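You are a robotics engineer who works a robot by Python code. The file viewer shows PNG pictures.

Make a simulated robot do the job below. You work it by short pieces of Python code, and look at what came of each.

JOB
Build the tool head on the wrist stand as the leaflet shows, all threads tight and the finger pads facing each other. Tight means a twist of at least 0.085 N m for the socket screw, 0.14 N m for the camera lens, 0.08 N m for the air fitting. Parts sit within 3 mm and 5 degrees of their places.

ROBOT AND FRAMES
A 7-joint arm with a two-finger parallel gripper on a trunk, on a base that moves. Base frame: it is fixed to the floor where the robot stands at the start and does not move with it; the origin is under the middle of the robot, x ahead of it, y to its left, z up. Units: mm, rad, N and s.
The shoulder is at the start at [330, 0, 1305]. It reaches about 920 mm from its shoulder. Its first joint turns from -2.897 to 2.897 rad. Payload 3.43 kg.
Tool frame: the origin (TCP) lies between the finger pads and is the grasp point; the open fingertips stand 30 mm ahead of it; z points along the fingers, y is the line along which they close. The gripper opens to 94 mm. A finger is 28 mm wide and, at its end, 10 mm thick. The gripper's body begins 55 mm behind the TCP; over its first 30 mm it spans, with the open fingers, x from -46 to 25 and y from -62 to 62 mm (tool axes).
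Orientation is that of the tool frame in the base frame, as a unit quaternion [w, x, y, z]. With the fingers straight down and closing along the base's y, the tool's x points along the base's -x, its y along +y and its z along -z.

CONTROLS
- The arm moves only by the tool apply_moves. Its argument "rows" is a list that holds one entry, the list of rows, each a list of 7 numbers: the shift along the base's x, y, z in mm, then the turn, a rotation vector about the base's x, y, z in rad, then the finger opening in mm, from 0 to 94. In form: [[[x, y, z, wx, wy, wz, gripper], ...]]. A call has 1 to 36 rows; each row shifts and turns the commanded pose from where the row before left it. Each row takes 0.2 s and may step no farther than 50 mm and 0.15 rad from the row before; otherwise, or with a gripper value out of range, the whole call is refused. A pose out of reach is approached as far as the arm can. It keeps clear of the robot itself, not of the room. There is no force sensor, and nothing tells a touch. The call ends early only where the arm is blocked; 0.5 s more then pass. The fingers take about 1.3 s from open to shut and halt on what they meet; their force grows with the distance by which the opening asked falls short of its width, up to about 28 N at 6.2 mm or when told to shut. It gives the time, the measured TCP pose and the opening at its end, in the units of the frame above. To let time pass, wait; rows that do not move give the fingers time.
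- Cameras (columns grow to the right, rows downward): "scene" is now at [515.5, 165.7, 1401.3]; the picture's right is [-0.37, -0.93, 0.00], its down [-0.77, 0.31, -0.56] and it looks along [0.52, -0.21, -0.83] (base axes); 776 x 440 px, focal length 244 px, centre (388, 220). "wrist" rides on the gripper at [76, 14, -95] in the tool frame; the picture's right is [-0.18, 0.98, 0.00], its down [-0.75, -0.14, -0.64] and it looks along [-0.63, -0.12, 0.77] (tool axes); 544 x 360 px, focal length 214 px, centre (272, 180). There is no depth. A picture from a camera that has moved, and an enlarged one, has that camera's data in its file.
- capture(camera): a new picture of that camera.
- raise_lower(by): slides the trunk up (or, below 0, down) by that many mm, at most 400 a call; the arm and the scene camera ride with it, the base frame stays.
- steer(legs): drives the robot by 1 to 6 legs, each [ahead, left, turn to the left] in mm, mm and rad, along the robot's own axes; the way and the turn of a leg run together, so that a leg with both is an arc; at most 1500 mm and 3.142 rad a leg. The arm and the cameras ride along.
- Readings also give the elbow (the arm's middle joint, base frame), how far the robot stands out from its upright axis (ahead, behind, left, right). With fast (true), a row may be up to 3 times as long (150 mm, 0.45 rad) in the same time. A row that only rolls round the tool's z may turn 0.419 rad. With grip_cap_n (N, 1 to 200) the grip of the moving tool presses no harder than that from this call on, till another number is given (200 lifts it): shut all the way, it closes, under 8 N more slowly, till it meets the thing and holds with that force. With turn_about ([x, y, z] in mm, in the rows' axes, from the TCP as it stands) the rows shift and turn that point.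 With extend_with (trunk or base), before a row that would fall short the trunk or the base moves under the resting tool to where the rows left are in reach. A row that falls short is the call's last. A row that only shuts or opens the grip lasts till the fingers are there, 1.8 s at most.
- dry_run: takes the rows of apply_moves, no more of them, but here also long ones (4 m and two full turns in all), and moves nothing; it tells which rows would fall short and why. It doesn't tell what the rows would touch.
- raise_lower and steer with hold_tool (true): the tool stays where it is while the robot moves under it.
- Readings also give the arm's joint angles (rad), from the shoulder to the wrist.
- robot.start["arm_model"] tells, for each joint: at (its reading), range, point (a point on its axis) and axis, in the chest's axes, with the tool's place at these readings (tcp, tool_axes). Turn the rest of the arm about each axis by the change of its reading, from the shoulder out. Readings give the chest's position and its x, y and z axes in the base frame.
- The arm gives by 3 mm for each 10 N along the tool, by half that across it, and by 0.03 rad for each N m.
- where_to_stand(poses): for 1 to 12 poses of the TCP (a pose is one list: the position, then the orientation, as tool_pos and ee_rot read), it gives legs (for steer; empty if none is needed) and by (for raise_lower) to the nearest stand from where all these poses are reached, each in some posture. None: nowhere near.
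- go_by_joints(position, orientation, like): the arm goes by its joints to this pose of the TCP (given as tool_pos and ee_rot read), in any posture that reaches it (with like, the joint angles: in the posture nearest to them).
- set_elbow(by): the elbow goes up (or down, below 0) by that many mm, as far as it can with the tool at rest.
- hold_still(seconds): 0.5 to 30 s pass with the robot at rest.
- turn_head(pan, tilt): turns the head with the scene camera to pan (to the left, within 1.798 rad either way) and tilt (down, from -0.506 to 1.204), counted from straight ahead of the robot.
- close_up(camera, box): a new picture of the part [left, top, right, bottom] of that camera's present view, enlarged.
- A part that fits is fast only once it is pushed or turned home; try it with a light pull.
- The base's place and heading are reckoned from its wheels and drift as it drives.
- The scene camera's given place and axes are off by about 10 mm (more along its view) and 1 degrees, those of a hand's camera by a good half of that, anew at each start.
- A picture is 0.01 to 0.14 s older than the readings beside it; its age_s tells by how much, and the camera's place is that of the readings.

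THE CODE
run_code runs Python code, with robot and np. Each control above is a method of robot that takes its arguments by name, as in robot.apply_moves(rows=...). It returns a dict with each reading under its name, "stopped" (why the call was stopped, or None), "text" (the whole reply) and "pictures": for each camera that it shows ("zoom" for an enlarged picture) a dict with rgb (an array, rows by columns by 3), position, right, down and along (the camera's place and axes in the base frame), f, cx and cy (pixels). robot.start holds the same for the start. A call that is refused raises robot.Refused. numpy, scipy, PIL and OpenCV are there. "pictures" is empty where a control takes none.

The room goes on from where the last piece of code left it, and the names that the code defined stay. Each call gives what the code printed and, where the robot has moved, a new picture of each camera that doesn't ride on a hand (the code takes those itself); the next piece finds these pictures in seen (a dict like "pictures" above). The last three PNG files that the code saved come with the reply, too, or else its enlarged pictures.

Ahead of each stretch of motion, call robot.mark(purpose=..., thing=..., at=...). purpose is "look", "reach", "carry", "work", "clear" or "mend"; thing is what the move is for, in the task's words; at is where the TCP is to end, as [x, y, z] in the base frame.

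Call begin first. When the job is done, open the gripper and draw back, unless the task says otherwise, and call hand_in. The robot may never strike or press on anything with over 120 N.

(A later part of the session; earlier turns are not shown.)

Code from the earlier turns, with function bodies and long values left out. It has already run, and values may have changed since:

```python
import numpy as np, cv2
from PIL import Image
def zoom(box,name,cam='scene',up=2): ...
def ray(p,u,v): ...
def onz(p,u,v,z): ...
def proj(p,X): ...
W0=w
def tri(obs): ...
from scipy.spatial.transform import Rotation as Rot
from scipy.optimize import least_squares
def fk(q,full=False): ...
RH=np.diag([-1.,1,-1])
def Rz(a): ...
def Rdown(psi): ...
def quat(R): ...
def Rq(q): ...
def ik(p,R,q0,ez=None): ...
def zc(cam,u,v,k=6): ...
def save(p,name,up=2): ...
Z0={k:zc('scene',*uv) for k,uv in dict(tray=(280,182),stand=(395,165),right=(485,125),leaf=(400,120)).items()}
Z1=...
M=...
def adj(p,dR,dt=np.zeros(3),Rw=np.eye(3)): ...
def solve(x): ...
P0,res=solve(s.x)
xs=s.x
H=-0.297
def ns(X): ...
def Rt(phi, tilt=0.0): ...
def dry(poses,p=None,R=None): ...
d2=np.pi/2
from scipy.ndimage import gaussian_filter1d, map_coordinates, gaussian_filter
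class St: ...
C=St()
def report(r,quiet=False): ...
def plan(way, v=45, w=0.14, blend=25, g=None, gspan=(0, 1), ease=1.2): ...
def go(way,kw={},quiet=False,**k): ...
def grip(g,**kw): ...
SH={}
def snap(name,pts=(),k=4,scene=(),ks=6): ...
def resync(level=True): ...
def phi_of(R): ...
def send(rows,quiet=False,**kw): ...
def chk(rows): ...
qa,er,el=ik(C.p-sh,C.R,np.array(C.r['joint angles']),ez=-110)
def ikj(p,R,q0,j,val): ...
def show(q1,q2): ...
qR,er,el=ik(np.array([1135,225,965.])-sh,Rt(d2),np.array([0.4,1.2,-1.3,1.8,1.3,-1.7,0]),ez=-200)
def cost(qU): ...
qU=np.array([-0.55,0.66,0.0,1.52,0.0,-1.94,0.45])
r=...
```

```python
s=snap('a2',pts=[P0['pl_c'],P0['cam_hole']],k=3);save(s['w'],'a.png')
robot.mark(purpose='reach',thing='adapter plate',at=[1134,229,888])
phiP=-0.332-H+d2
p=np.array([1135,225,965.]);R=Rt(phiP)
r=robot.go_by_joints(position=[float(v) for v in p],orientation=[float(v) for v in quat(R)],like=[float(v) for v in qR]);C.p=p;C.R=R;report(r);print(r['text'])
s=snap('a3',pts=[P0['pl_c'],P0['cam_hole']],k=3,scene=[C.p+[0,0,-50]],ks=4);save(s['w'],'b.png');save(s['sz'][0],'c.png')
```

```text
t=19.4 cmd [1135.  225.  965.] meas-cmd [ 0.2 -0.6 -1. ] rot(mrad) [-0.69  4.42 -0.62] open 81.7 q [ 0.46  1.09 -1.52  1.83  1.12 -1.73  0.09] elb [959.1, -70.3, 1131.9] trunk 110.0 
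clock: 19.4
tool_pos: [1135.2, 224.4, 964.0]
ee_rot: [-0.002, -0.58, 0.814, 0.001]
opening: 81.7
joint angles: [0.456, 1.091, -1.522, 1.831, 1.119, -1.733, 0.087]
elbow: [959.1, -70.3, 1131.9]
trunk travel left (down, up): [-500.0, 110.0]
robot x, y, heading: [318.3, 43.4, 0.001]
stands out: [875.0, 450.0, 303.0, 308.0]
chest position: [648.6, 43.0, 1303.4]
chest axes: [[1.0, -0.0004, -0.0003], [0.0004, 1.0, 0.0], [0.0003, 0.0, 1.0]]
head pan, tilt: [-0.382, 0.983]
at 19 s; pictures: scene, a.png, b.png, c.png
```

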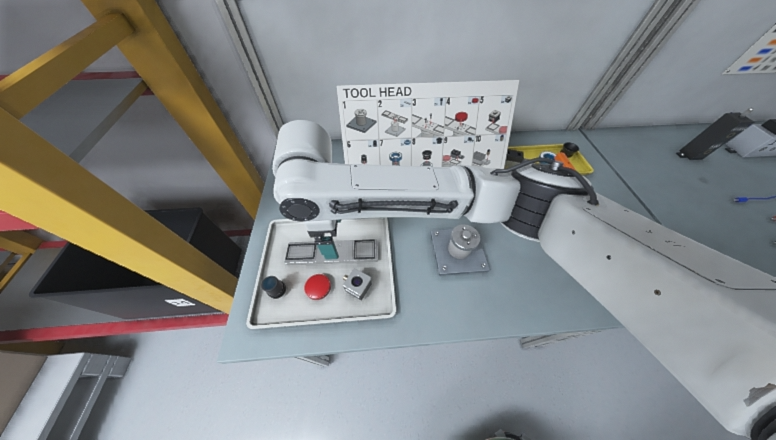

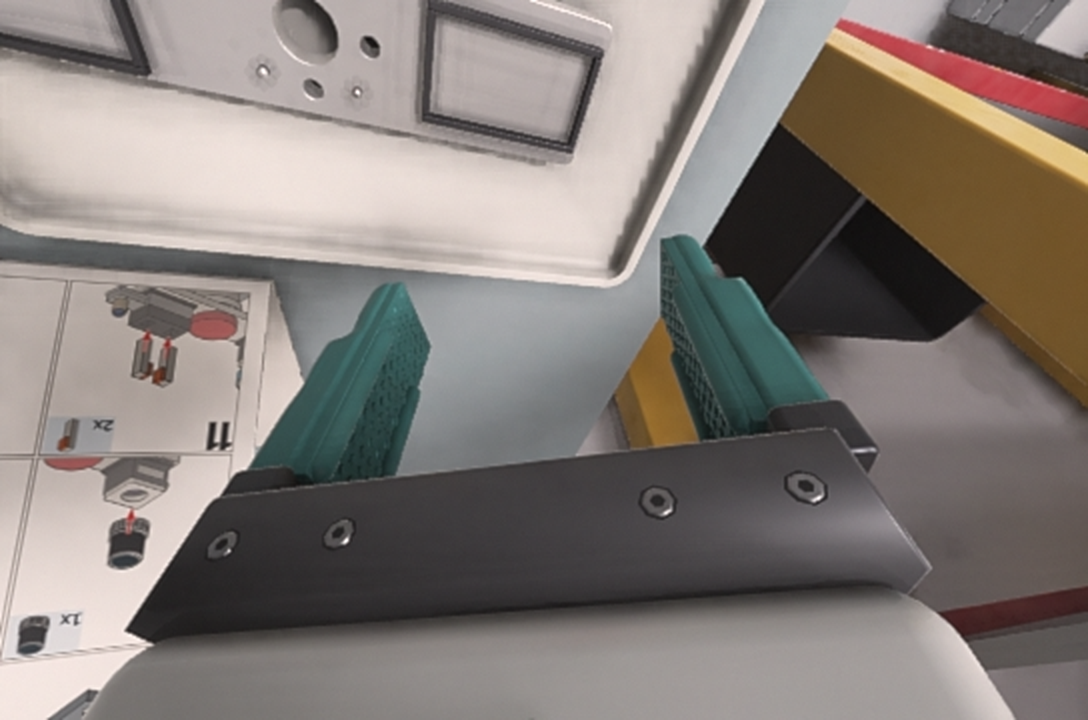

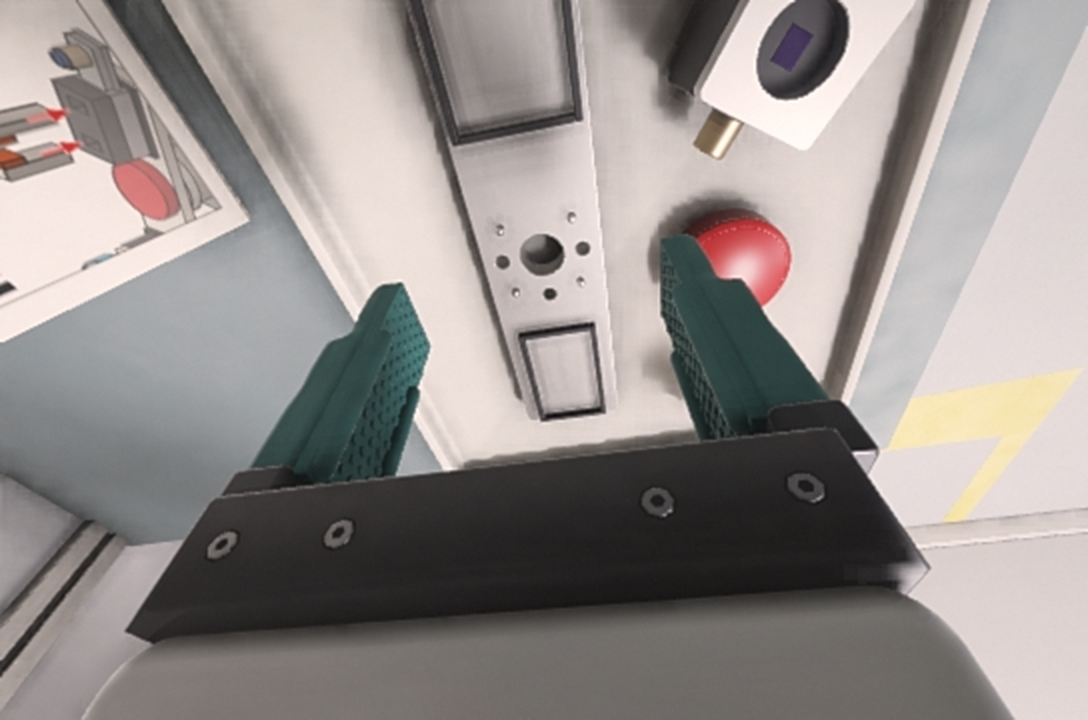

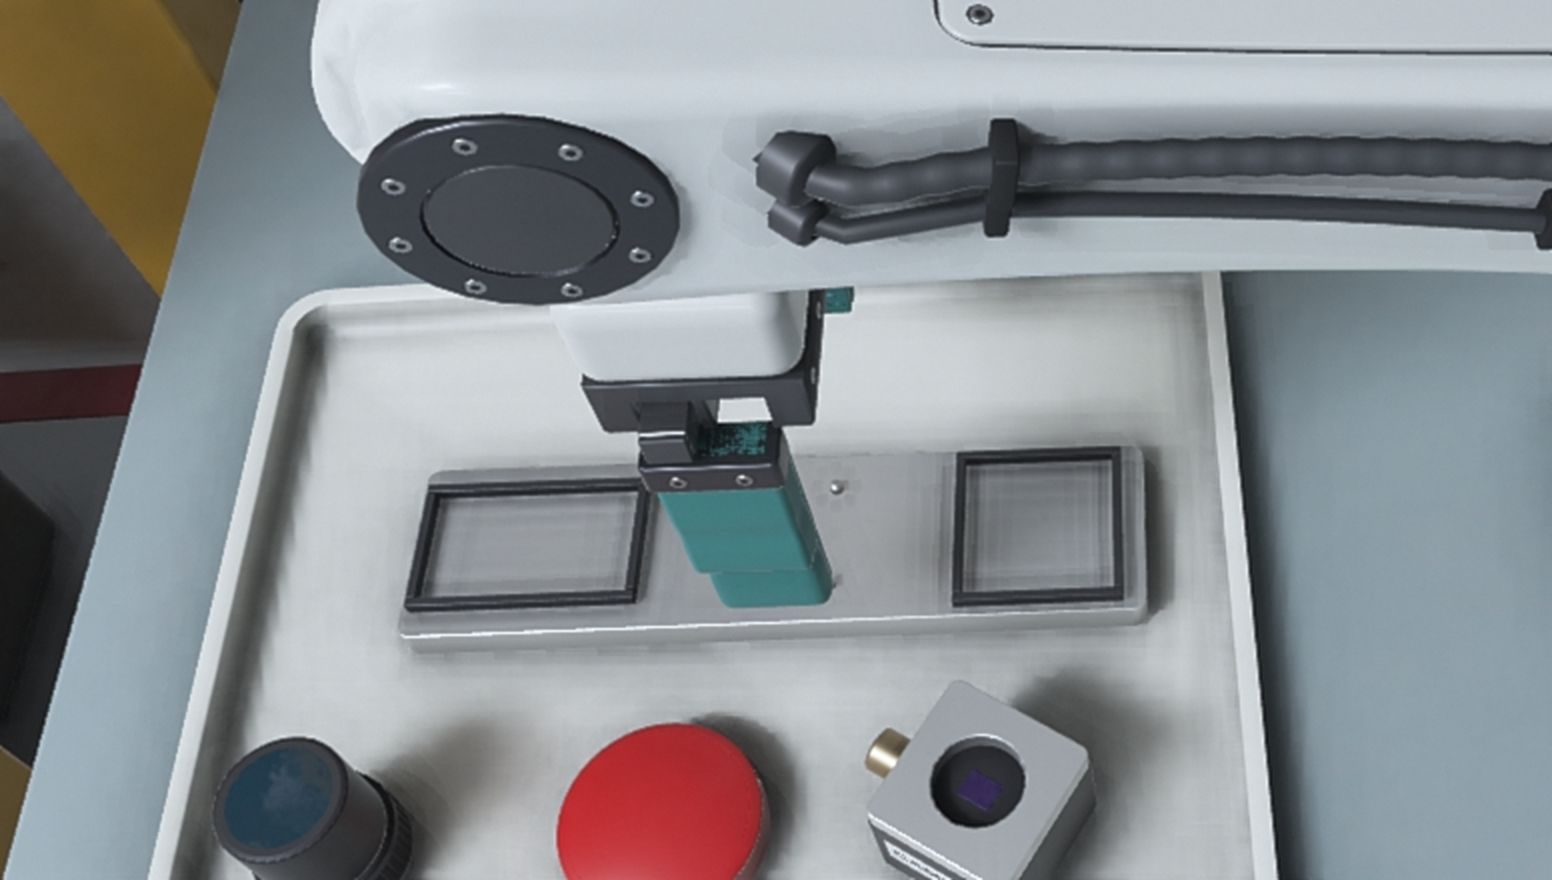

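```python
np.set_printoptions(precision=3,suppress=True,linewidth=170)
def CM(p): return np.array([p['right'],p['down'],p['along']]).T
for k,s in SH.items():
    w=s['w'];print(k,'cam in read tool',s['R'].T@(w['position']-s['p']),'in cmd',s['cR'].T@(w['position']-s['cp']),Rot.from_matrix(s['R'].T@CM(w)).as_rotvec(),Rot.from_matrix(s['cR'].T@CM(w)).as_rotvec(),'scene',s['s']['position'],s['s']['along'].tolist())
print(RH.T@(W0['position']-np.array(robot.start['tool_pos'])),Rot.from_matrix(RH.T@CM(W0)).as_rotvec())
s=SH['a3'];save(s['z'][0],'a.png',2);save(s['z'][1],'b.png',2)
s['zf']=zc('wrist',272,160,2.5);save(s['zf'],'c.png',2);print(s['z'][0]['rgb'].shape)
```

```text
a0 cam in read tool [ 75.906  16.453 -95.659] in cmd [ 75.478  16.438 -96.   ] [-0.507 -0.609  1.675] [-0.503 -0.606  1.676] scene [ 833.3  208.4 1320.8] [0.5151, -0.2076, -0.8316]
a1 cam in read tool [ 75.55   13.898 -94.393] in cmd [ 75.636  14.066 -94.3  ] [-0.506 -0.607  1.678] [-0.506 -0.609  1.678] scene [ 833.7  208.3 1314.4] [0.5149, -0.2078, -0.8317]
a2 cam in read tool [ 75.157  15.254 -95.24 ] in cmd [ 75.45   14.319 -95.333] [-0.506 -0.608  1.677] [-0.508 -0.605  1.678] scene [ 833.6  208.2 1401.3] [0.515, -0.2077, -0.8317]
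a3 cam in read tool [ 75.523  14.139 -95.887] in cmd [ 75.815  13.422 -95.1  ] [-0.505 -0.61   1.675] [-0.506 -0.606  1.678] scene [ 833.7  208.1 1400. ] [0.5149, -0.2077, -0.8317]
[ 76.4  14.9 -95.3] [-0.505 -0.607  1.677]
(360, 544, 3)
at 19 s; pictures: a.png, b.png, c.png
```

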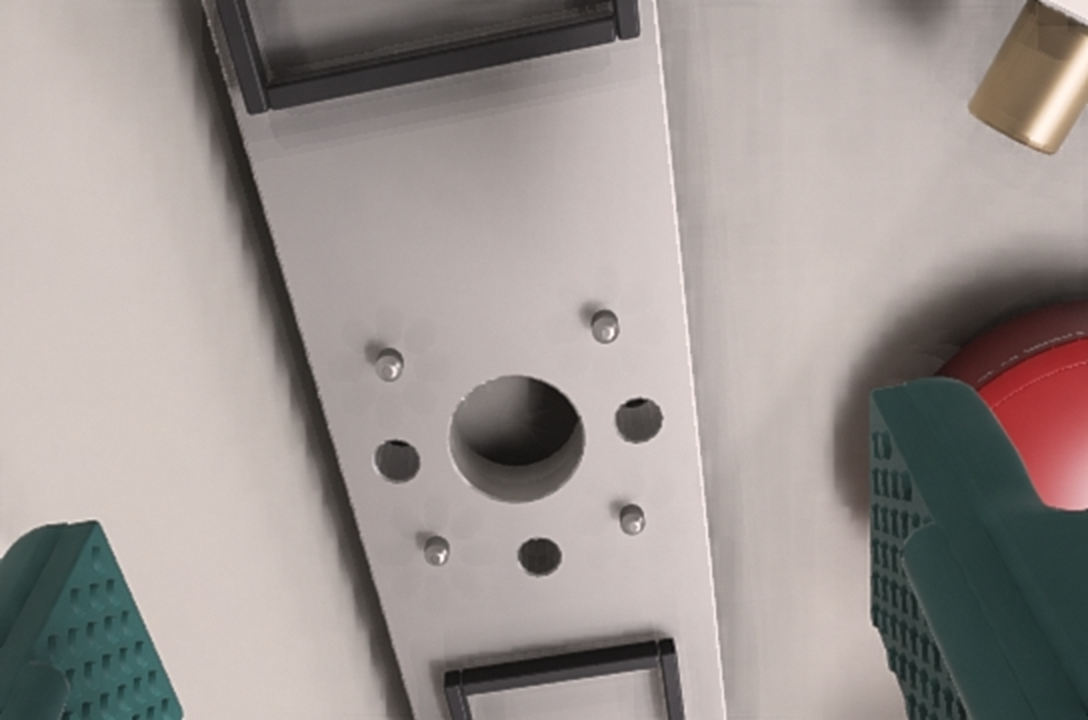

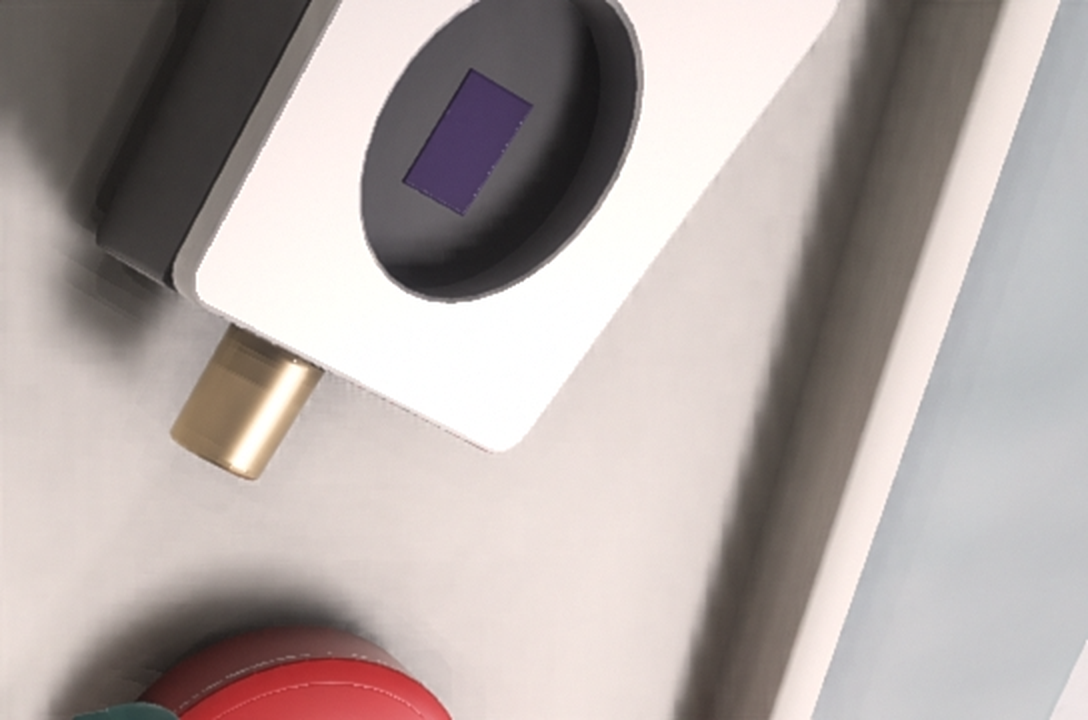

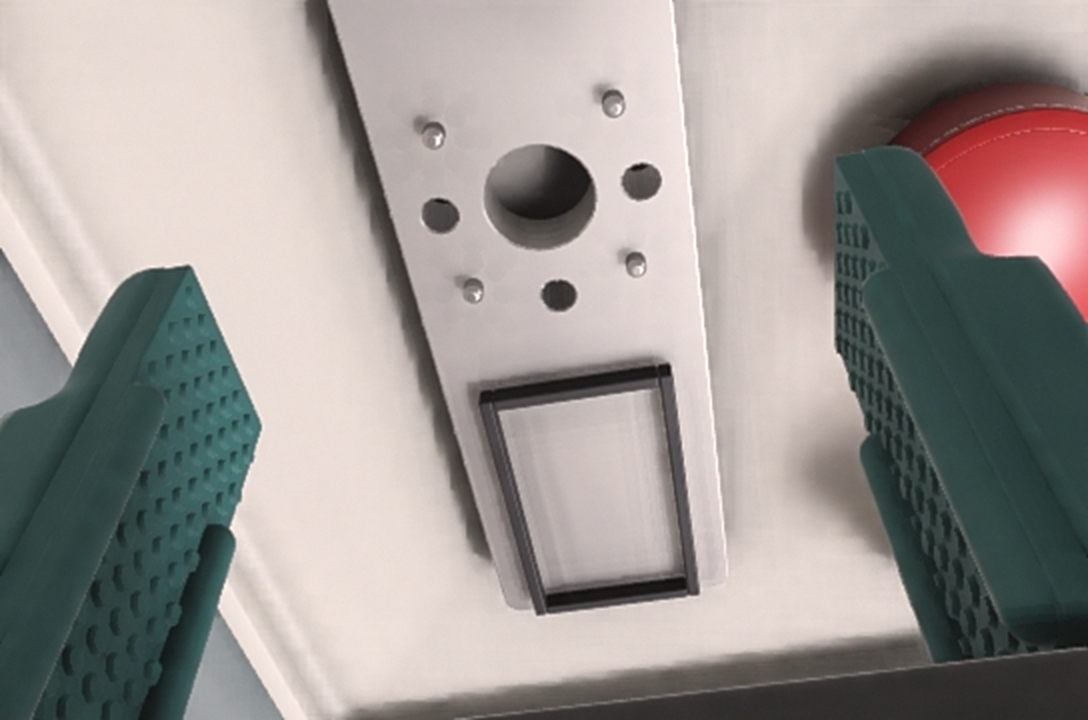

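```python
az=0.1874-0.0005
NOMt=np.array([75.7,14.35,-95.15]);NOMR=Rot.from_rotvec([-0.5057,-0.6075,1.6772]).as_matrix()
def toolpose(w):
    R=CM(w)@NOMR.T;return w['position']-R@NOMt,R
PR={}  # parameters
for k in ('wr','wt','sr','st'): PR[k]=np.zeros(3)
PR['sr']=xs[:3].copy();PR['o0']=xs[3:6].copy()
def cam(p,kind,P=None):
    P=PR if P is None else P;q=dict(p);Cm=CM(p);pos=np.array(p['position'],float)
    a,b=('wr','wt') if kind=='w' else ('sr','st')
    pos=pos+Cm@P[b];Cm=Cm@Rot.from_rotvec(P[a]).as_matrix()
    if kind=='s0': Cm=Rz(P['o0'][2])@Cm;pos=pos+[P['o0'][0],P['o0'][1],0]
    q['right'],q['down'],q['along']=Cm.T;q['position']=pos;return q
def pack(P,keys): return np.concatenate([np.atleast_1d(P[k]).astype(float) for k in keys])
def unpack(P,keys,x):
    Q=dict(P);i=0
    for k in keys:
        m=np.size(P[k]);Q[k]=x[i:i+m].copy() if np.ndim(P[k]) else float(x[i]);i+=m
    return Q
PRI={'wr':(np.zeros(3),0.010),'wt':(np.zeros(3),5.),'sr':(np.zeros(3),0.015),'st':(np.zeros(3),10.),'o0':(np.zeros(3),np.array([4,4,0.005]))}
CL=[] # clicks: (pic,kind,name,u,v,sigma)
for k,(t,a,b) in M.items():
    PR[k]=P0[k].copy();CL+=[(Z0[t],'s0',k,a[0]/2,a[1]/2,0.7),(Z1[t],'s',k,b[0]/2,b[1]/2,0.7)]
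def add(pic,kind,d,sg=0.5,sc=2):
    for k,(u,v) in d.items(): CL.append((pic,kind,k,u/sc,v/sc,sg))
add(SH['a3']['z'][0],'w',dict(pl_c=(517,438.5),pl_far=(397,460),pl_near=(639,420),pl_pin=(540,556)))
add(SH['a3']['z'][1],'w',dict(cam_sens=(468,143)),0.8)
add(SH['a0']['w'],'w',dict(cam_hole=(573,308),lens_top=(793,170)),0.6)
add(SH['a1']['w'],'w',dict(cam_hole=(547,392),cap_top=(632,306),lens_top=(759,253),pl_c=(667,384)),0.6)
add(SH['a2']['w'],'w',dict(pl_c=(306,30),pl_pin=(371,46),pl_far=(314,88)),0.5)
def ba():
    keys=list(PRI)+sorted({c[2] for c in CL})
    def f(x):
        Q=unpack(PR,keys,x);r=[];cache={}
        for p,kind,k,u,v,sg in CL:
            if id(p) not in cache: cache[id(p)]=cam(p,kind,Q)
            r+=list((proj(cache[id(p)],Q[k])-[u,v])/sg)
        for k,(m,sg) in PRI.items(): r+=list((Q[k]-m)/sg)
        o=Q;r+=[(o['st_cb'][2]-o['kh_b'][2])/1,(o['st_b1'][2]-o['st_b2'][2])/.5,(o['st_b3'][2]-o['st_b2'][2])/.5,(o['pl_fr1'][2]-o['pl_fr3'][2])/.7,(o['cam_bot'][2]-o['body_b'][2])/1]
        return np.array(r)
    s=least_squares(f,pack(PR,keys),loss='soft_l1',x_scale='jac');PR.update(unpack(PR,keys,s.x))
    sd=unpack(PR,keys,np.sqrt(np.diag(np.linalg.inv(s.jac.T@s.jac))))
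    for k in PRI: print(k,PR[k]*(1000 if k[1]=='r' else 1),'+-',sd[k]*(1000 if k[1]=='r' else 1))
    return s,sd
s_,sd=ba();print(s_.fun[4*len(M):])
for k in ['pl_c','pl_pin','pl_far','pl_near','cam_hole','cam_bot','st_boss','st_near','st_cb']: print(k,PR[k],sd[k])
```

```text
wr [-5.37   3.851 -8.658] +- [6.105 6.681 4.667]
wt [3.156 0.392 0.179] +- [1.996 3.277 2.755]
sr [ 7.95   1.879 -8.418] +- [1.948 3.301 4.743]
st [-9.024 -7.59  -6.447] +- [2.231 2.444 2.9  ]
o0 [-1.163  0.542 -0.003] +- [2.181 1.703 0.001]
[-0.145  0.303  0.18  -0.326  0.008 -0.152 -0.205 -0.104  0.175  0.281 -0.886  1.403 -0.421 -1.558  0.324  0.021  1.123  4.058 -0.466 -0.297  1.688 -0.153  0.25  -0.435
 -0.427  0.036  0.075  0.338 -0.537  0.385 -0.866  0.631  0.078  0.036  0.53   0.125 -0.561 -0.902 -0.759 -0.645 -0.291  0.135 -0.567 -0.197  0.068 -0.143 -0.     0.492]
pl_c [1139.89   238.359  876.783] [0.657 0.491 5.354]
pl_pin [1146.857  258.583  876.711] [0.632 0.444 5.345]
pl_far [1158.084  232.376  876.644] [0.698 0.48  5.383]
pl_near [1121.978  244.795  876.644] [0.662 0.534 5.297]
cam_hole [1034.177  206.231  905.095] [0.922 0.963 5.229]
cam_bot [1004.22   209.196  863.996] [1.117 1.1   5.441]
st_boss [1033.115  -53.833  942.924] [1.984 2.521 5.092]
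st_near [1014.607  -48.449  935.255] [1.937 2.484 5.086]
st_cb [992.922  20.061 860.894] [1.694 2.111 5.514]
at 19 s; pictures: none, as the robot has not moved
```

```python
s=SH['a3'];s['fl']=zc('wrist',200,163,5);s['fr']=zc('wrist',340,145,5)
save(s['fl'],'a.png');save(s['fr'],'b.png')
s['sf']=zc('scene',330,245,6);save(s['sf'],'c.png')
```

```text
at 19 s; pictures: a.png, b.png, c.png
```

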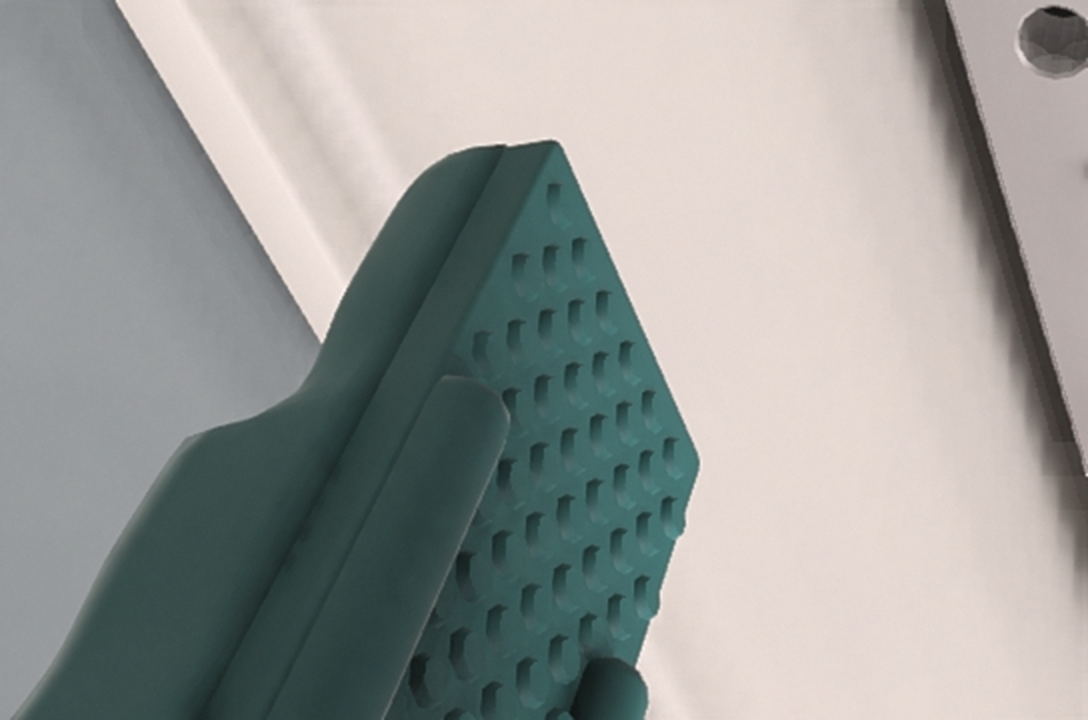

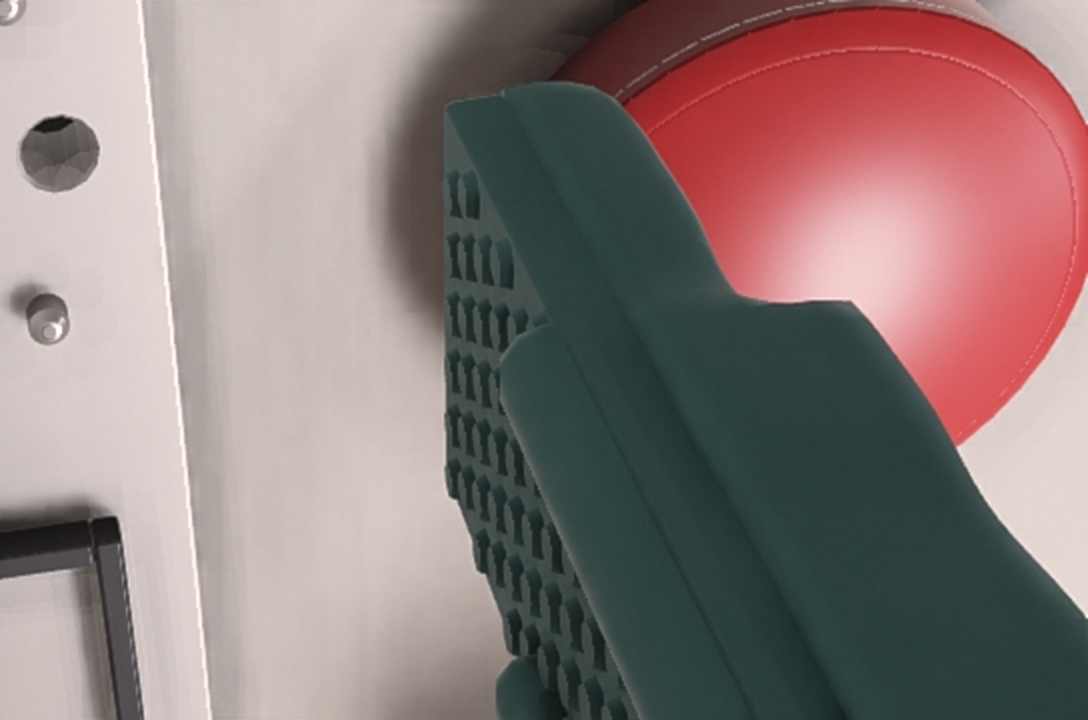

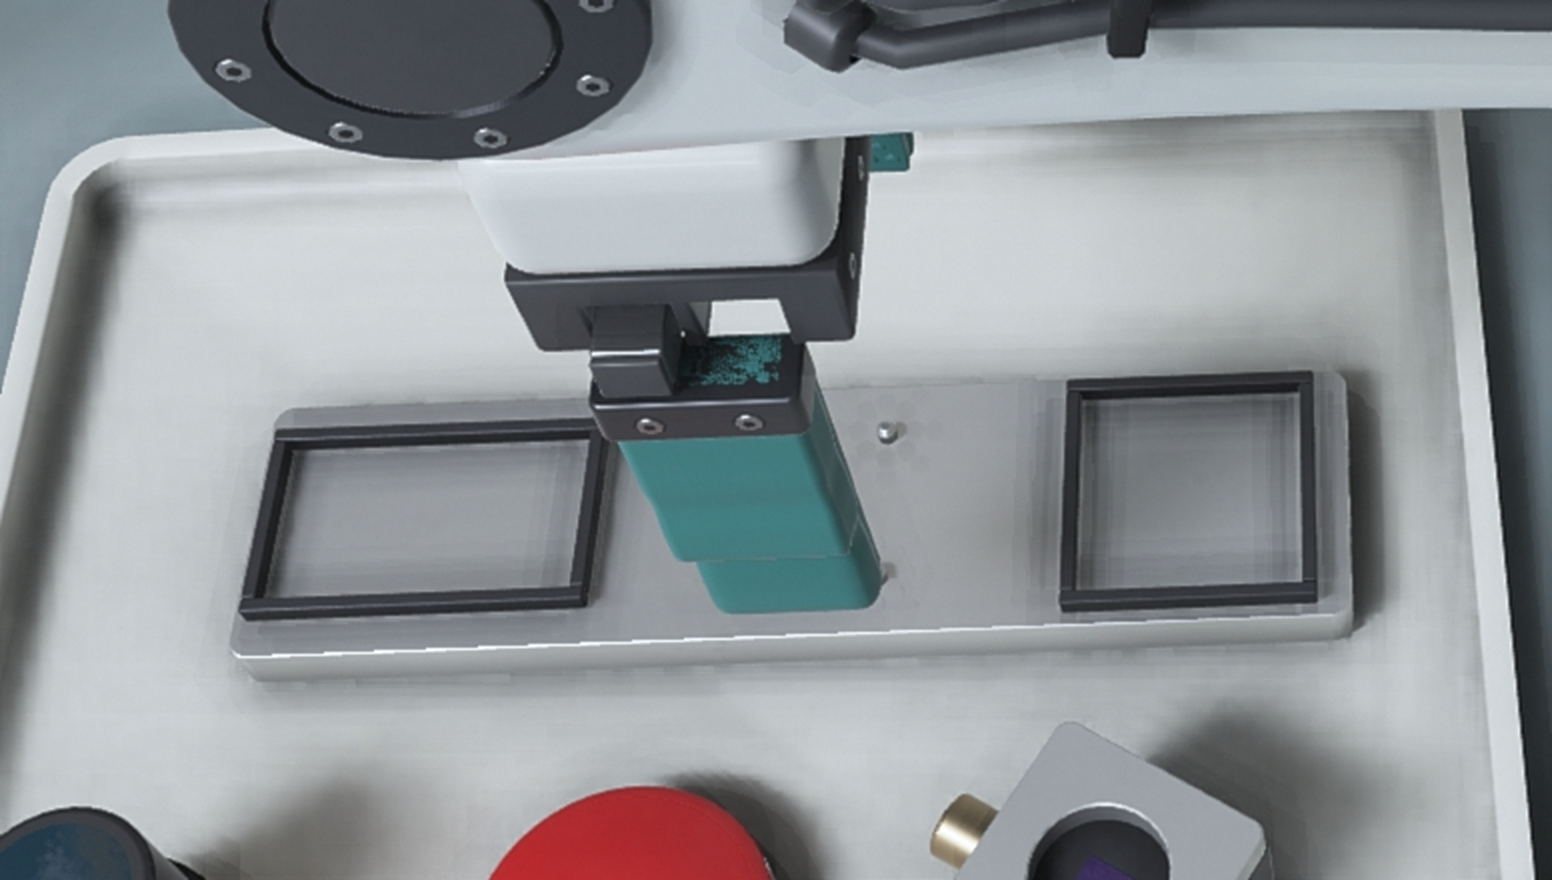

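```python
PR['fa']=13.5;PR['fb']=0.5;PRI['fa']=(13.7,0.7);PRI['fb']=(0.5,0.6)
TC=[] # (pic,kind,toolpose,func(Q)->tool point,u,v,sigma)
def tipc(sx,sy,g): return lambda Q: np.array([sx*Q['fa'],sy*(g/2+Q['fb']),30.])
tp=toolpose(SH['a3']['w'])
for pic,sx,sy,u,v in [('fl',1,-1,556,139),('fl',-1,-1,701,464),('fr',1,1,445,102),('fr',-1,1,447,498)]:
    TC.append((SH['a3'][pic],'w',tp,tipc(sx,sy,81.7),u/2,v/2,0.8))
for sx,sy,u,v in [(1,-1,384,286),(-1,-1,414,350),(1,1,681,236),(-1,1,680,312)]:
    TC.append((W0,'w',toolpose(W0),tipc(sx,sy,94.1),u/2,v/2,0.6))
def ba(extra=None):
    keys=list(PRI)+sorted({c[2] for c in CL}-set(PRI))
    def f(x):
        Q=unpack(PR,keys,x);r=[];cache={}
        for p,kind,k,u,v,sg in CL:
            if id(p) not in cache: cache[id(p)]=cam(p,kind,Q)
            r+=list((proj(cache[id(p)],Q[k])-[u,v])/sg)
        for p,kind,(t,R),fn,u,v,sg in TC:
            if id(p) not in cache: cache[id(p)]=cam(p,kind,Q)
            r+=list((proj(cache[id(p)],t+R@fn(Q))-[u,v])/sg)
        for k,(m,sg) in PRI.items(): r+=list(np.atleast_1d((Q[k]-m)/sg))
        o=Q;r+=[(o['st_cb'][2]-o['kh_b'][2])/1,(o['st_b1'][2]-o['st_b2'][2])/.5,(o['st_b3'][2]-o['st_b2'][2])/.5,(o['pl_fr1'][2]-o['pl_fr3'][2])/.7,(o['cam_bot'][2]-o['body_b'][2])/1]
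        return np.array(r)
    s=least_squares(f,pack(PR,keys),loss='soft_l1',x_scale='jac');PR.update(unpack(PR,keys,s.x))
    sd=unpack(PR,keys,np.sqrt(np.diag(np.linalg.inv(s.jac.T@s.jac))))
    for k in PRI: print(k,PR[k]*(1000 if k[1]=='r' else 1),'+-',sd[k]*(1000 if k[1]=='r' else 1))
    return s,sd
s_,sd=ba();print(s_.fun[4*len(M):])
for k in ['pl_c','pl_pin','pl_far','pl_near','cam_hole','cam_bot','st_boss','st_near','st_cb']: print(k,PR[k],sd[k])
```

```text
wr [-4.881  7.518 -6.69 ] +- [4.337 2.086 2.234]
wt [ 1.735 -1.205  2.142] +- [0.361 0.625 0.631]
sr [ 8.121  1.938 -8.756] +- [1.912 2.941 3.663]
st [-8.827 -6.546 -4.872] +- [1.697 1.11  2.419]
o0 [-1.751  0.453 -0.003] +- [1.414 1.304 0.001]
fa 13.940197212133333 +- 0.14813690727836318
fb 0.5311060111567667 +- 0.17349627458896555
[-0.115  0.267  0.187 -0.295  0.022 -0.232 -0.152 -0.141  0.178  0.26  -0.797  1.718 -0.566 -1.292  0.665  0.261  1.379  4.17  -0.137 -0.275  1.853 -0.142  0.304 -0.436
 -0.296  0.043  0.046  0.391 -0.685 -0.679  0.282  2.618  0.447  2.69  -0.431 -9.686  0.176 -1.257  1.181 -0.063  0.144 -0.153 -1.014 -0.156 -0.488  0.752 -0.669  0.347
 -0.241  0.428  0.541  0.129 -0.584 -0.883 -0.655 -0.487 -0.438  0.113 -0.591  0.343  0.052 -0.208  0.068 -0.141  0.002  0.475]
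pl_c [1140.434  238.132  873.918] [0.219 0.252 0.782]
pl_pin [1147.384  258.383  873.873] [0.241 0.267 0.78 ]
pl_far [1158.652  232.142  873.753] [0.238 0.251 0.805]
pl_near [1122.501  244.6    873.76 ] [0.233 0.308 0.836]
cam_hole [1034.486  205.937  902.292] [0.647 0.488 1.123]
cam_bot [1004.486  208.887  861.135] [0.811 0.589 1.304]
st_boss [1033.517  -54.619  940.227] [1.55  1.366 1.473]
st_near [1014.971  -49.229  932.543] [1.508 1.277 1.317]
st_cb [993.225  19.395 858.042] [1.326 1.038 1.505]
at 19 s; pictures: none, as the robot has not moved
```

```python
del TC[3]
def circ(c,r,a0=0,a1=2*np.pi,N=40,R=np.eye(3)):
    a=np.linspace(a0,a1,N,endpoint=False)+(a1-a0)/N/2
    return np.asarray(c)+np.stack([r*np.cos(a),r*np.sin(a),0*a],1)@R.T
def seg(a,b,N=20):
    t=np.linspace(0,1,N)[:,None];return np.asarray(a)*(1-t)+np.asarray(b)*t
IMC={}
def fimg(p):
    k=id(p['rgb'])
    if k not in IMC: IMC[k]=(p['rgb'],gaussian_filter(p['rgb'].astype(float),(0.7,0.7,0)))
    return IMC[k][1]
def edges(p,uv,rng,pol=0,thr=2.0):
    T=np.gradient(uv,axis=0);T/=np.linalg.norm(T,axis=1)[:,None]+1e-9;Nn=np.stack([T[:,1],-T[:,0]],1)
    o=np.arange(-rng-1,rng+1.01,0.25);im=fimg(p);h,w=im.shape[:2]
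    G=0
    for dt in (-1,0,1):
        S=uv[:,None]+Nn[:,None]*o[None,:,None]+dt*T[:,None]
        G=G+np.stack([map_coordinates(im[...,c],[S[...,1]-0.5,S[...,0]-0.5],order=1,mode='nearest') for c in range(3)],-1)/3
    D=(G[:,4:]-G[:,:-4]);oo=o[2:-2]
    Gm=np.linalg.norm(D,axis=2)/np.sqrt(3) if pol==0 else np.maximum(0,pol*D.mean(2))
    sc=Gm*np.exp(-0.5*(oo/(rng*0.8))**2);j=sc.argmax(1);i=np.arange(len(uv))
    off=np.zeros(len(uv));ok=np.zeros(len(uv),bool)
    for a in i:
        b=j[a]
        while 0<b<len(oo)-1 and max(Gm[a,b-1],Gm[a,b+1])>Gm[a,b]: b+=1 if Gm[a,b+1]>Gm[a,b-1] else -1
        if 1<b<len(oo)-2 and Gm[a,b]>thr:
            ww=np.maximum(Gm[a,max(b-4,0):b+5]-0.6*Gm[a,b],0);off[a]=(ww*oo[max(b-4,0):b+5]).sum()/ww.sum();ok[a]=True
    ok&=(uv[:,0]>2)&(uv[:,0]<w-2)&(uv[:,1]>2)&(uv[:,1]<h-2)
    return uv+Nn*off[:,None],Nn,ok
def efind(obs,Q,rng):
    E=[]
    for p,kind,fn in obs:
        c=cam(p,kind,Q);L=[]
        for cv in fn(Q):
            pol=0
            if isinstance(cv,tuple): cv,pol=cv
            L.append(edges(p,proj(c,cv),rng,pol))
        E.append([np.concatenate([l[k] for l in L]) for k in range(3)])
    return E
def allpts(fn,Q): return np.concatenate([cv[0] if isinstance(cv,tuple) else cv for cv in fn(Q)])
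def eres(obs,E,Q):
    r=[]
    for (p,kind,fn),(tg,Nn,ok) in zip(obs,E):
        r.append((((proj(cam(p,kind,Q),allpts(fn,Q))-tg)*Nn).sum(1))[ok])
    return r
def efit(obs,keys,rngs=(6,3,2),pri={},extra=None,sg=0.5,pr=True):
    for rng in rngs:
        E=efind(obs,PR,rng);x0=pack(PR,keys)
        def f(x):
            Q=unpack(PR,keys,x);r=[np.concatenate(eres(obs,E,Q))/sg]
            r+=[np.atleast_1d((Q[k]-m)/s) for k,(m,s) in pri.items()]
            if extra: r.append(extra(Q))
            return np.concatenate(r+[1e-3*(x-x0)])
        s=least_squares(f,x0,loss='cauchy',x_scale='jac');PR.update(unpack(PR,keys,s.x))
    sd=unpack(PR,keys,np.sqrt(np.diag(np.linalg.inv(s.jac.T@s.jac))))
    if pr:
        print('med|res| px',[round(float(np.median(abs(r))),2) if len(r) else None for r in eres(obs,E,PR)],'n',[int(x[2].sum()) for x in E])
        for k in keys: print('  ',k,np.round(PR[k],4),'+-',np.round(sd[k],4))
    return sd
def draw(p,kind,curves,name,up=2,crop=None,col=(0,255,0)):
    im=np.array(Image.fromarray(p['rgb']).resize((p['rgb'].shape[1]*up,p['rgb'].shape[0]*up),Image.LANCZOS));c=cam(p,kind)
    for cv in curves:
        if isinstance(cv,tuple): cv=cv[0]
        for u,v in np.atleast_2d(proj(c,cv))*up:
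            if abs(u)<1e4 and abs(v)<1e4: cv2.circle(im,(int(round((u-.5)*16)),int(round((v-.5)*16))),14,col,-1,cv2.LINE_AA,4)
    if crop is not None: im=im[crop[1]:crop[3],crop[0]:crop[2]]
    Image.fromarray(im).save(name)
# plate frame: x toward the pin hole, z up, origin top centre
PR.update(pc=PR['pl_c'].copy(),pyaw=-0.332+d2,pR=9.6,pa=19.,pb=21.3,pr1=3.4,pr2=3.3,pw=27.5,pt=12.)
def plate_local(Q,bottom=None,sides=True):
    L=[circ([0,0,0],Q['pR'],N=60),circ([0,Q['pa'],0],Q['pr1'],N=24),circ([0,-Q['pa'],0],Q['pr1'],N=24),circ([Q['pb'],0,0],Q['pr2'],N=24)]
    if sides: L+=[seg([-90,sy*Q['pw'],-.3],[90,sy*Q['pw'],-.3],50) for sy in (1,-1)]
    if bottom is not None: L.append(circ([0,0,-Q['pt']],Q['pR'],bottom-0.7,bottom+0.7,14))
    return L
def plate_tray(**k): return lambda Q:[c@Rz(Q['pyaw']).T+Q['pc'] for c in plate_local(Q,**k)]
obs=[(SH['a3']['z'][0],'w',plate_tray(bottom=0.1)),(SH['a3']['zf'],'w',plate_tray(bottom=0.1))]
efit(obs,['pc','pyaw','pR','pa','pb','pr1','pr2','pw','pt'],pri={'pc':(PR['pl_c'].copy(),np.array([50,50,0.01]))})
draw(SH['a3']['zf'],'w',plate_tray(bottom=0.1)(PR),'a.png')
draw(SH['a2']['z'][0],'w',plate_tray()(PR),'b.png')
draw(Z1['tray'],'s',plate_tray()(PR),'c.png')
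```

```text
med|res| px [0.18, 0.13] n [210, 215]
   pc [1140.703  238.434  873.918] +- [0.017 0.023 0.01 ]
   pyaw 1.2413 +- 0.0005
   pR 10.5676 +- 0.0244
   pa 19.1136 +- 0.0358
   pb 21.2041 +- 0.0543
   pr1 3.6137 +- 0.0243
   pr2 3.5681 +- 0.0361
   pw 28.1574 +- 0.0194
   pt 12.2468 +- 0.1153
at 19 s; pictures: a.png, b.png, c.png
```

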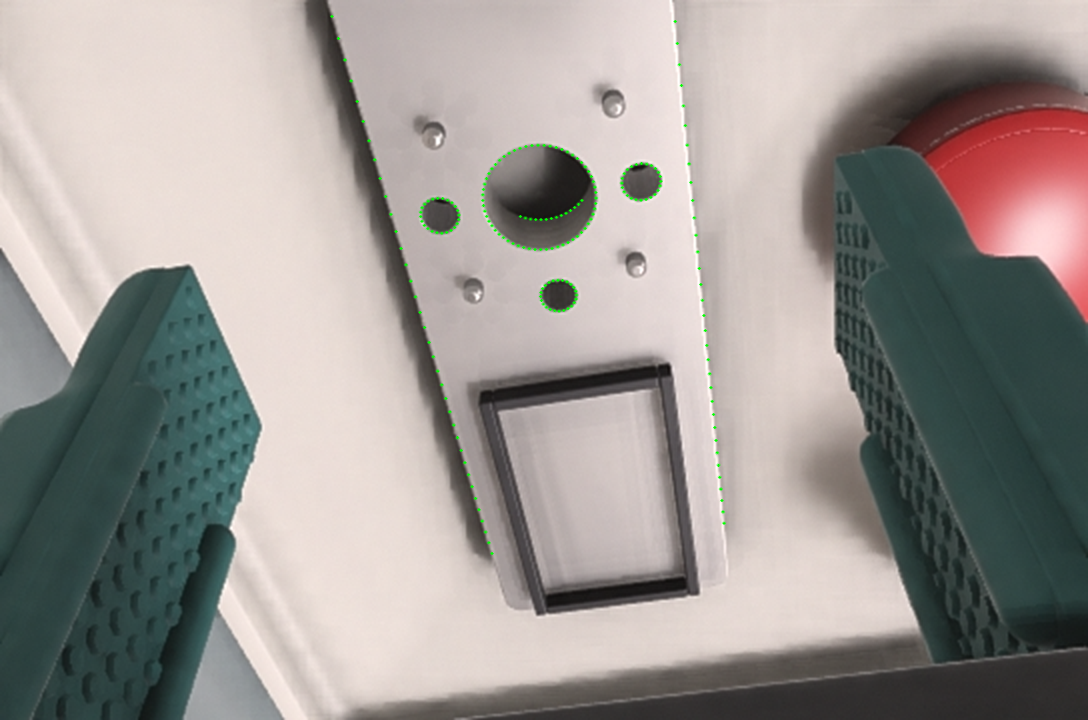

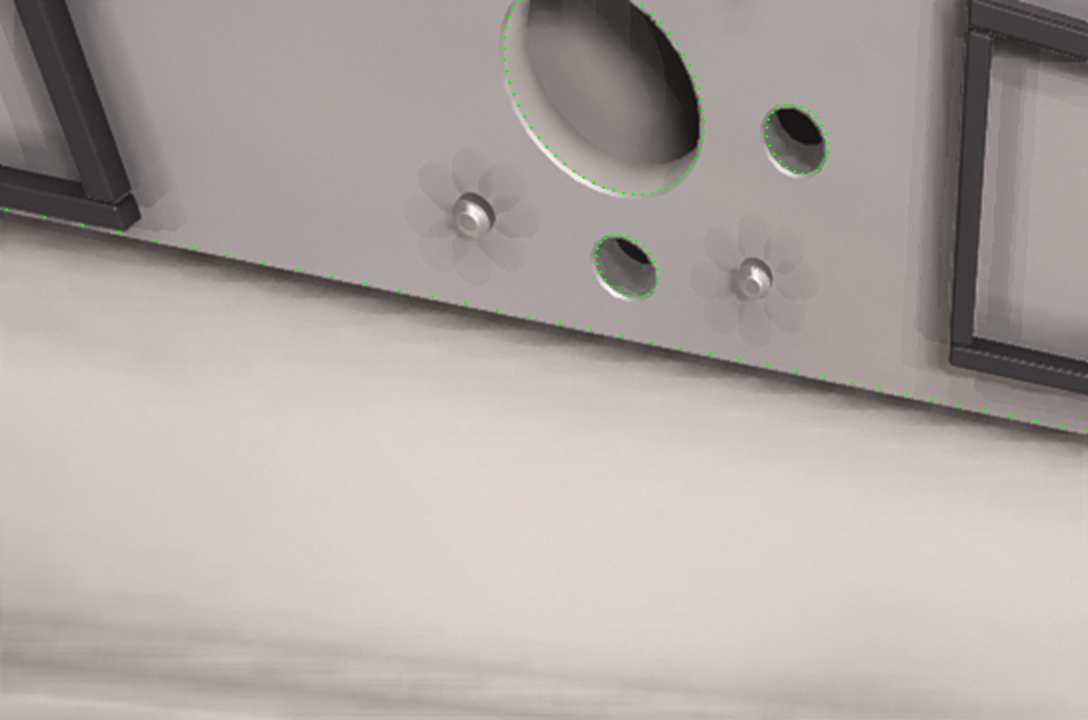

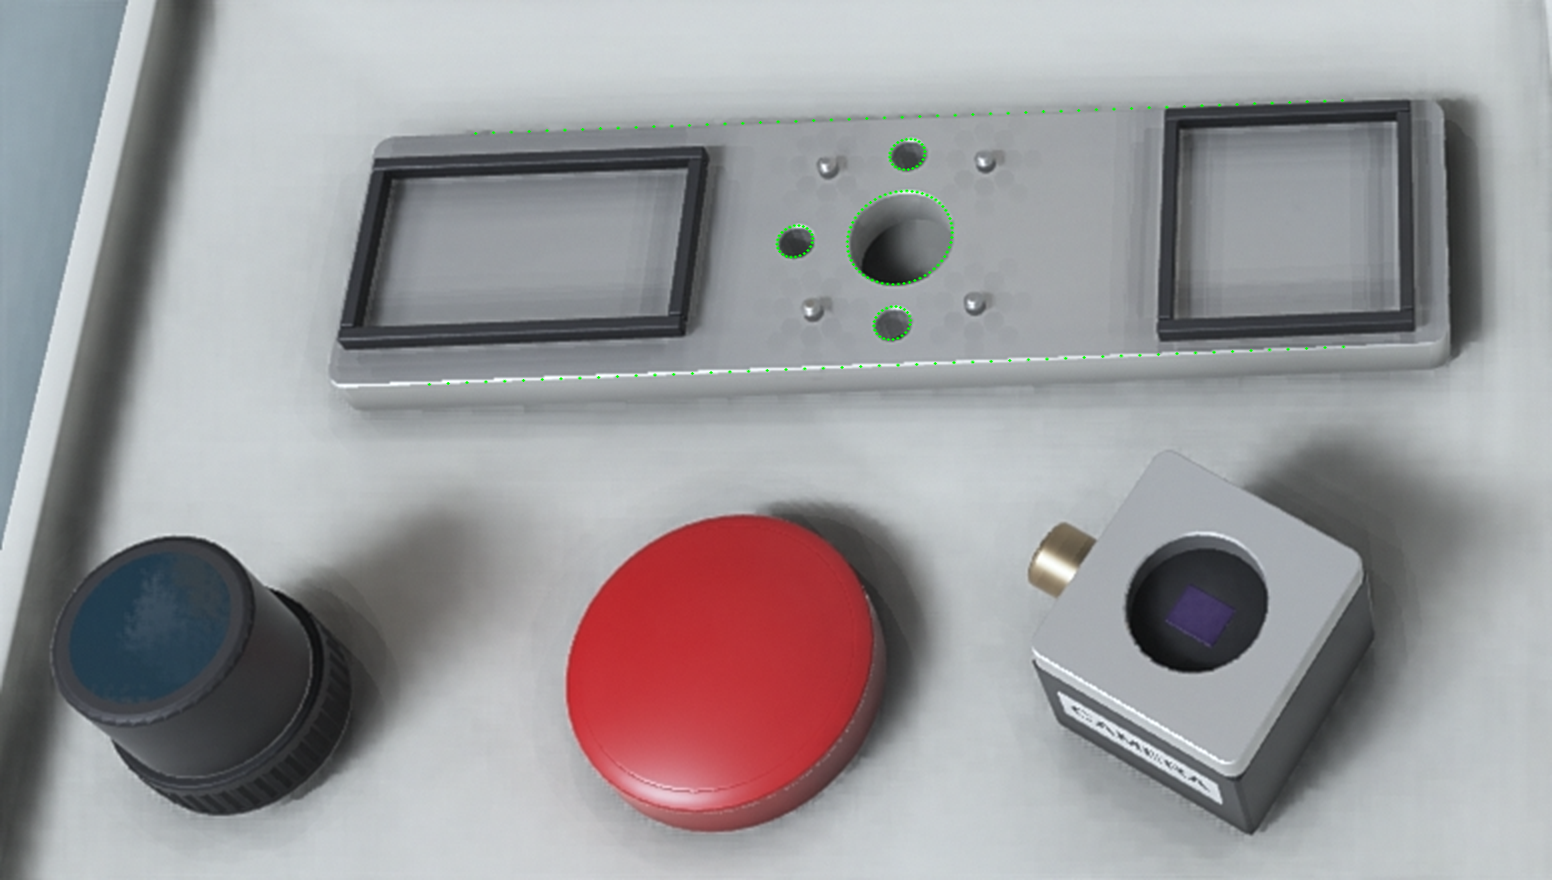

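```python
phiP=PR['pyaw']-H
robot.mark(purpose='reach',thing='adapter plate',at=[1140.7,238.4,895])
go([([1140.7,238.4,925],Rt(phiP)),([1140.7,238.4,895],Rt(phiP))],g=68,v=25,gspan=(0,0.5))
def tp_now(s):
    t,R=toolpose(s['w']);print('hand-cmd',t-s['cp'],'rot mrad',Rot.from_matrix(R@s['cR'].T).as_rotvec()*1000);return t,R
s=snap('a4',pts=[PR['pc'],(272,60)],k=3,scene=[PR['pc']]);tp_now(s)
draw(s['z'][0],'w',plate_tray(bottom=0.1)(PR),'a.png');save(s['sz'][0],'b.png');save(s['w'],'c.png')
```

```text
t=20.8 cmd [1140.7  238.4  895. ] meas-cmd [ 1.3  1.5 -1.2] rot(mrad) [-3.254 -2.326 -1.521] open 67.4 q [ 0.405  1.011 -1.592  1.682  1.007 -1.614  0.031] elb [951.8, -48.4, 1104.6] trunk 110.0 
hand-cmd [ 1.304 -0.172 -0.862] rot mrad [-4.409 -4.745 -1.171]
at 21 s; pictures: scene, a.png, b.png, c.png
```

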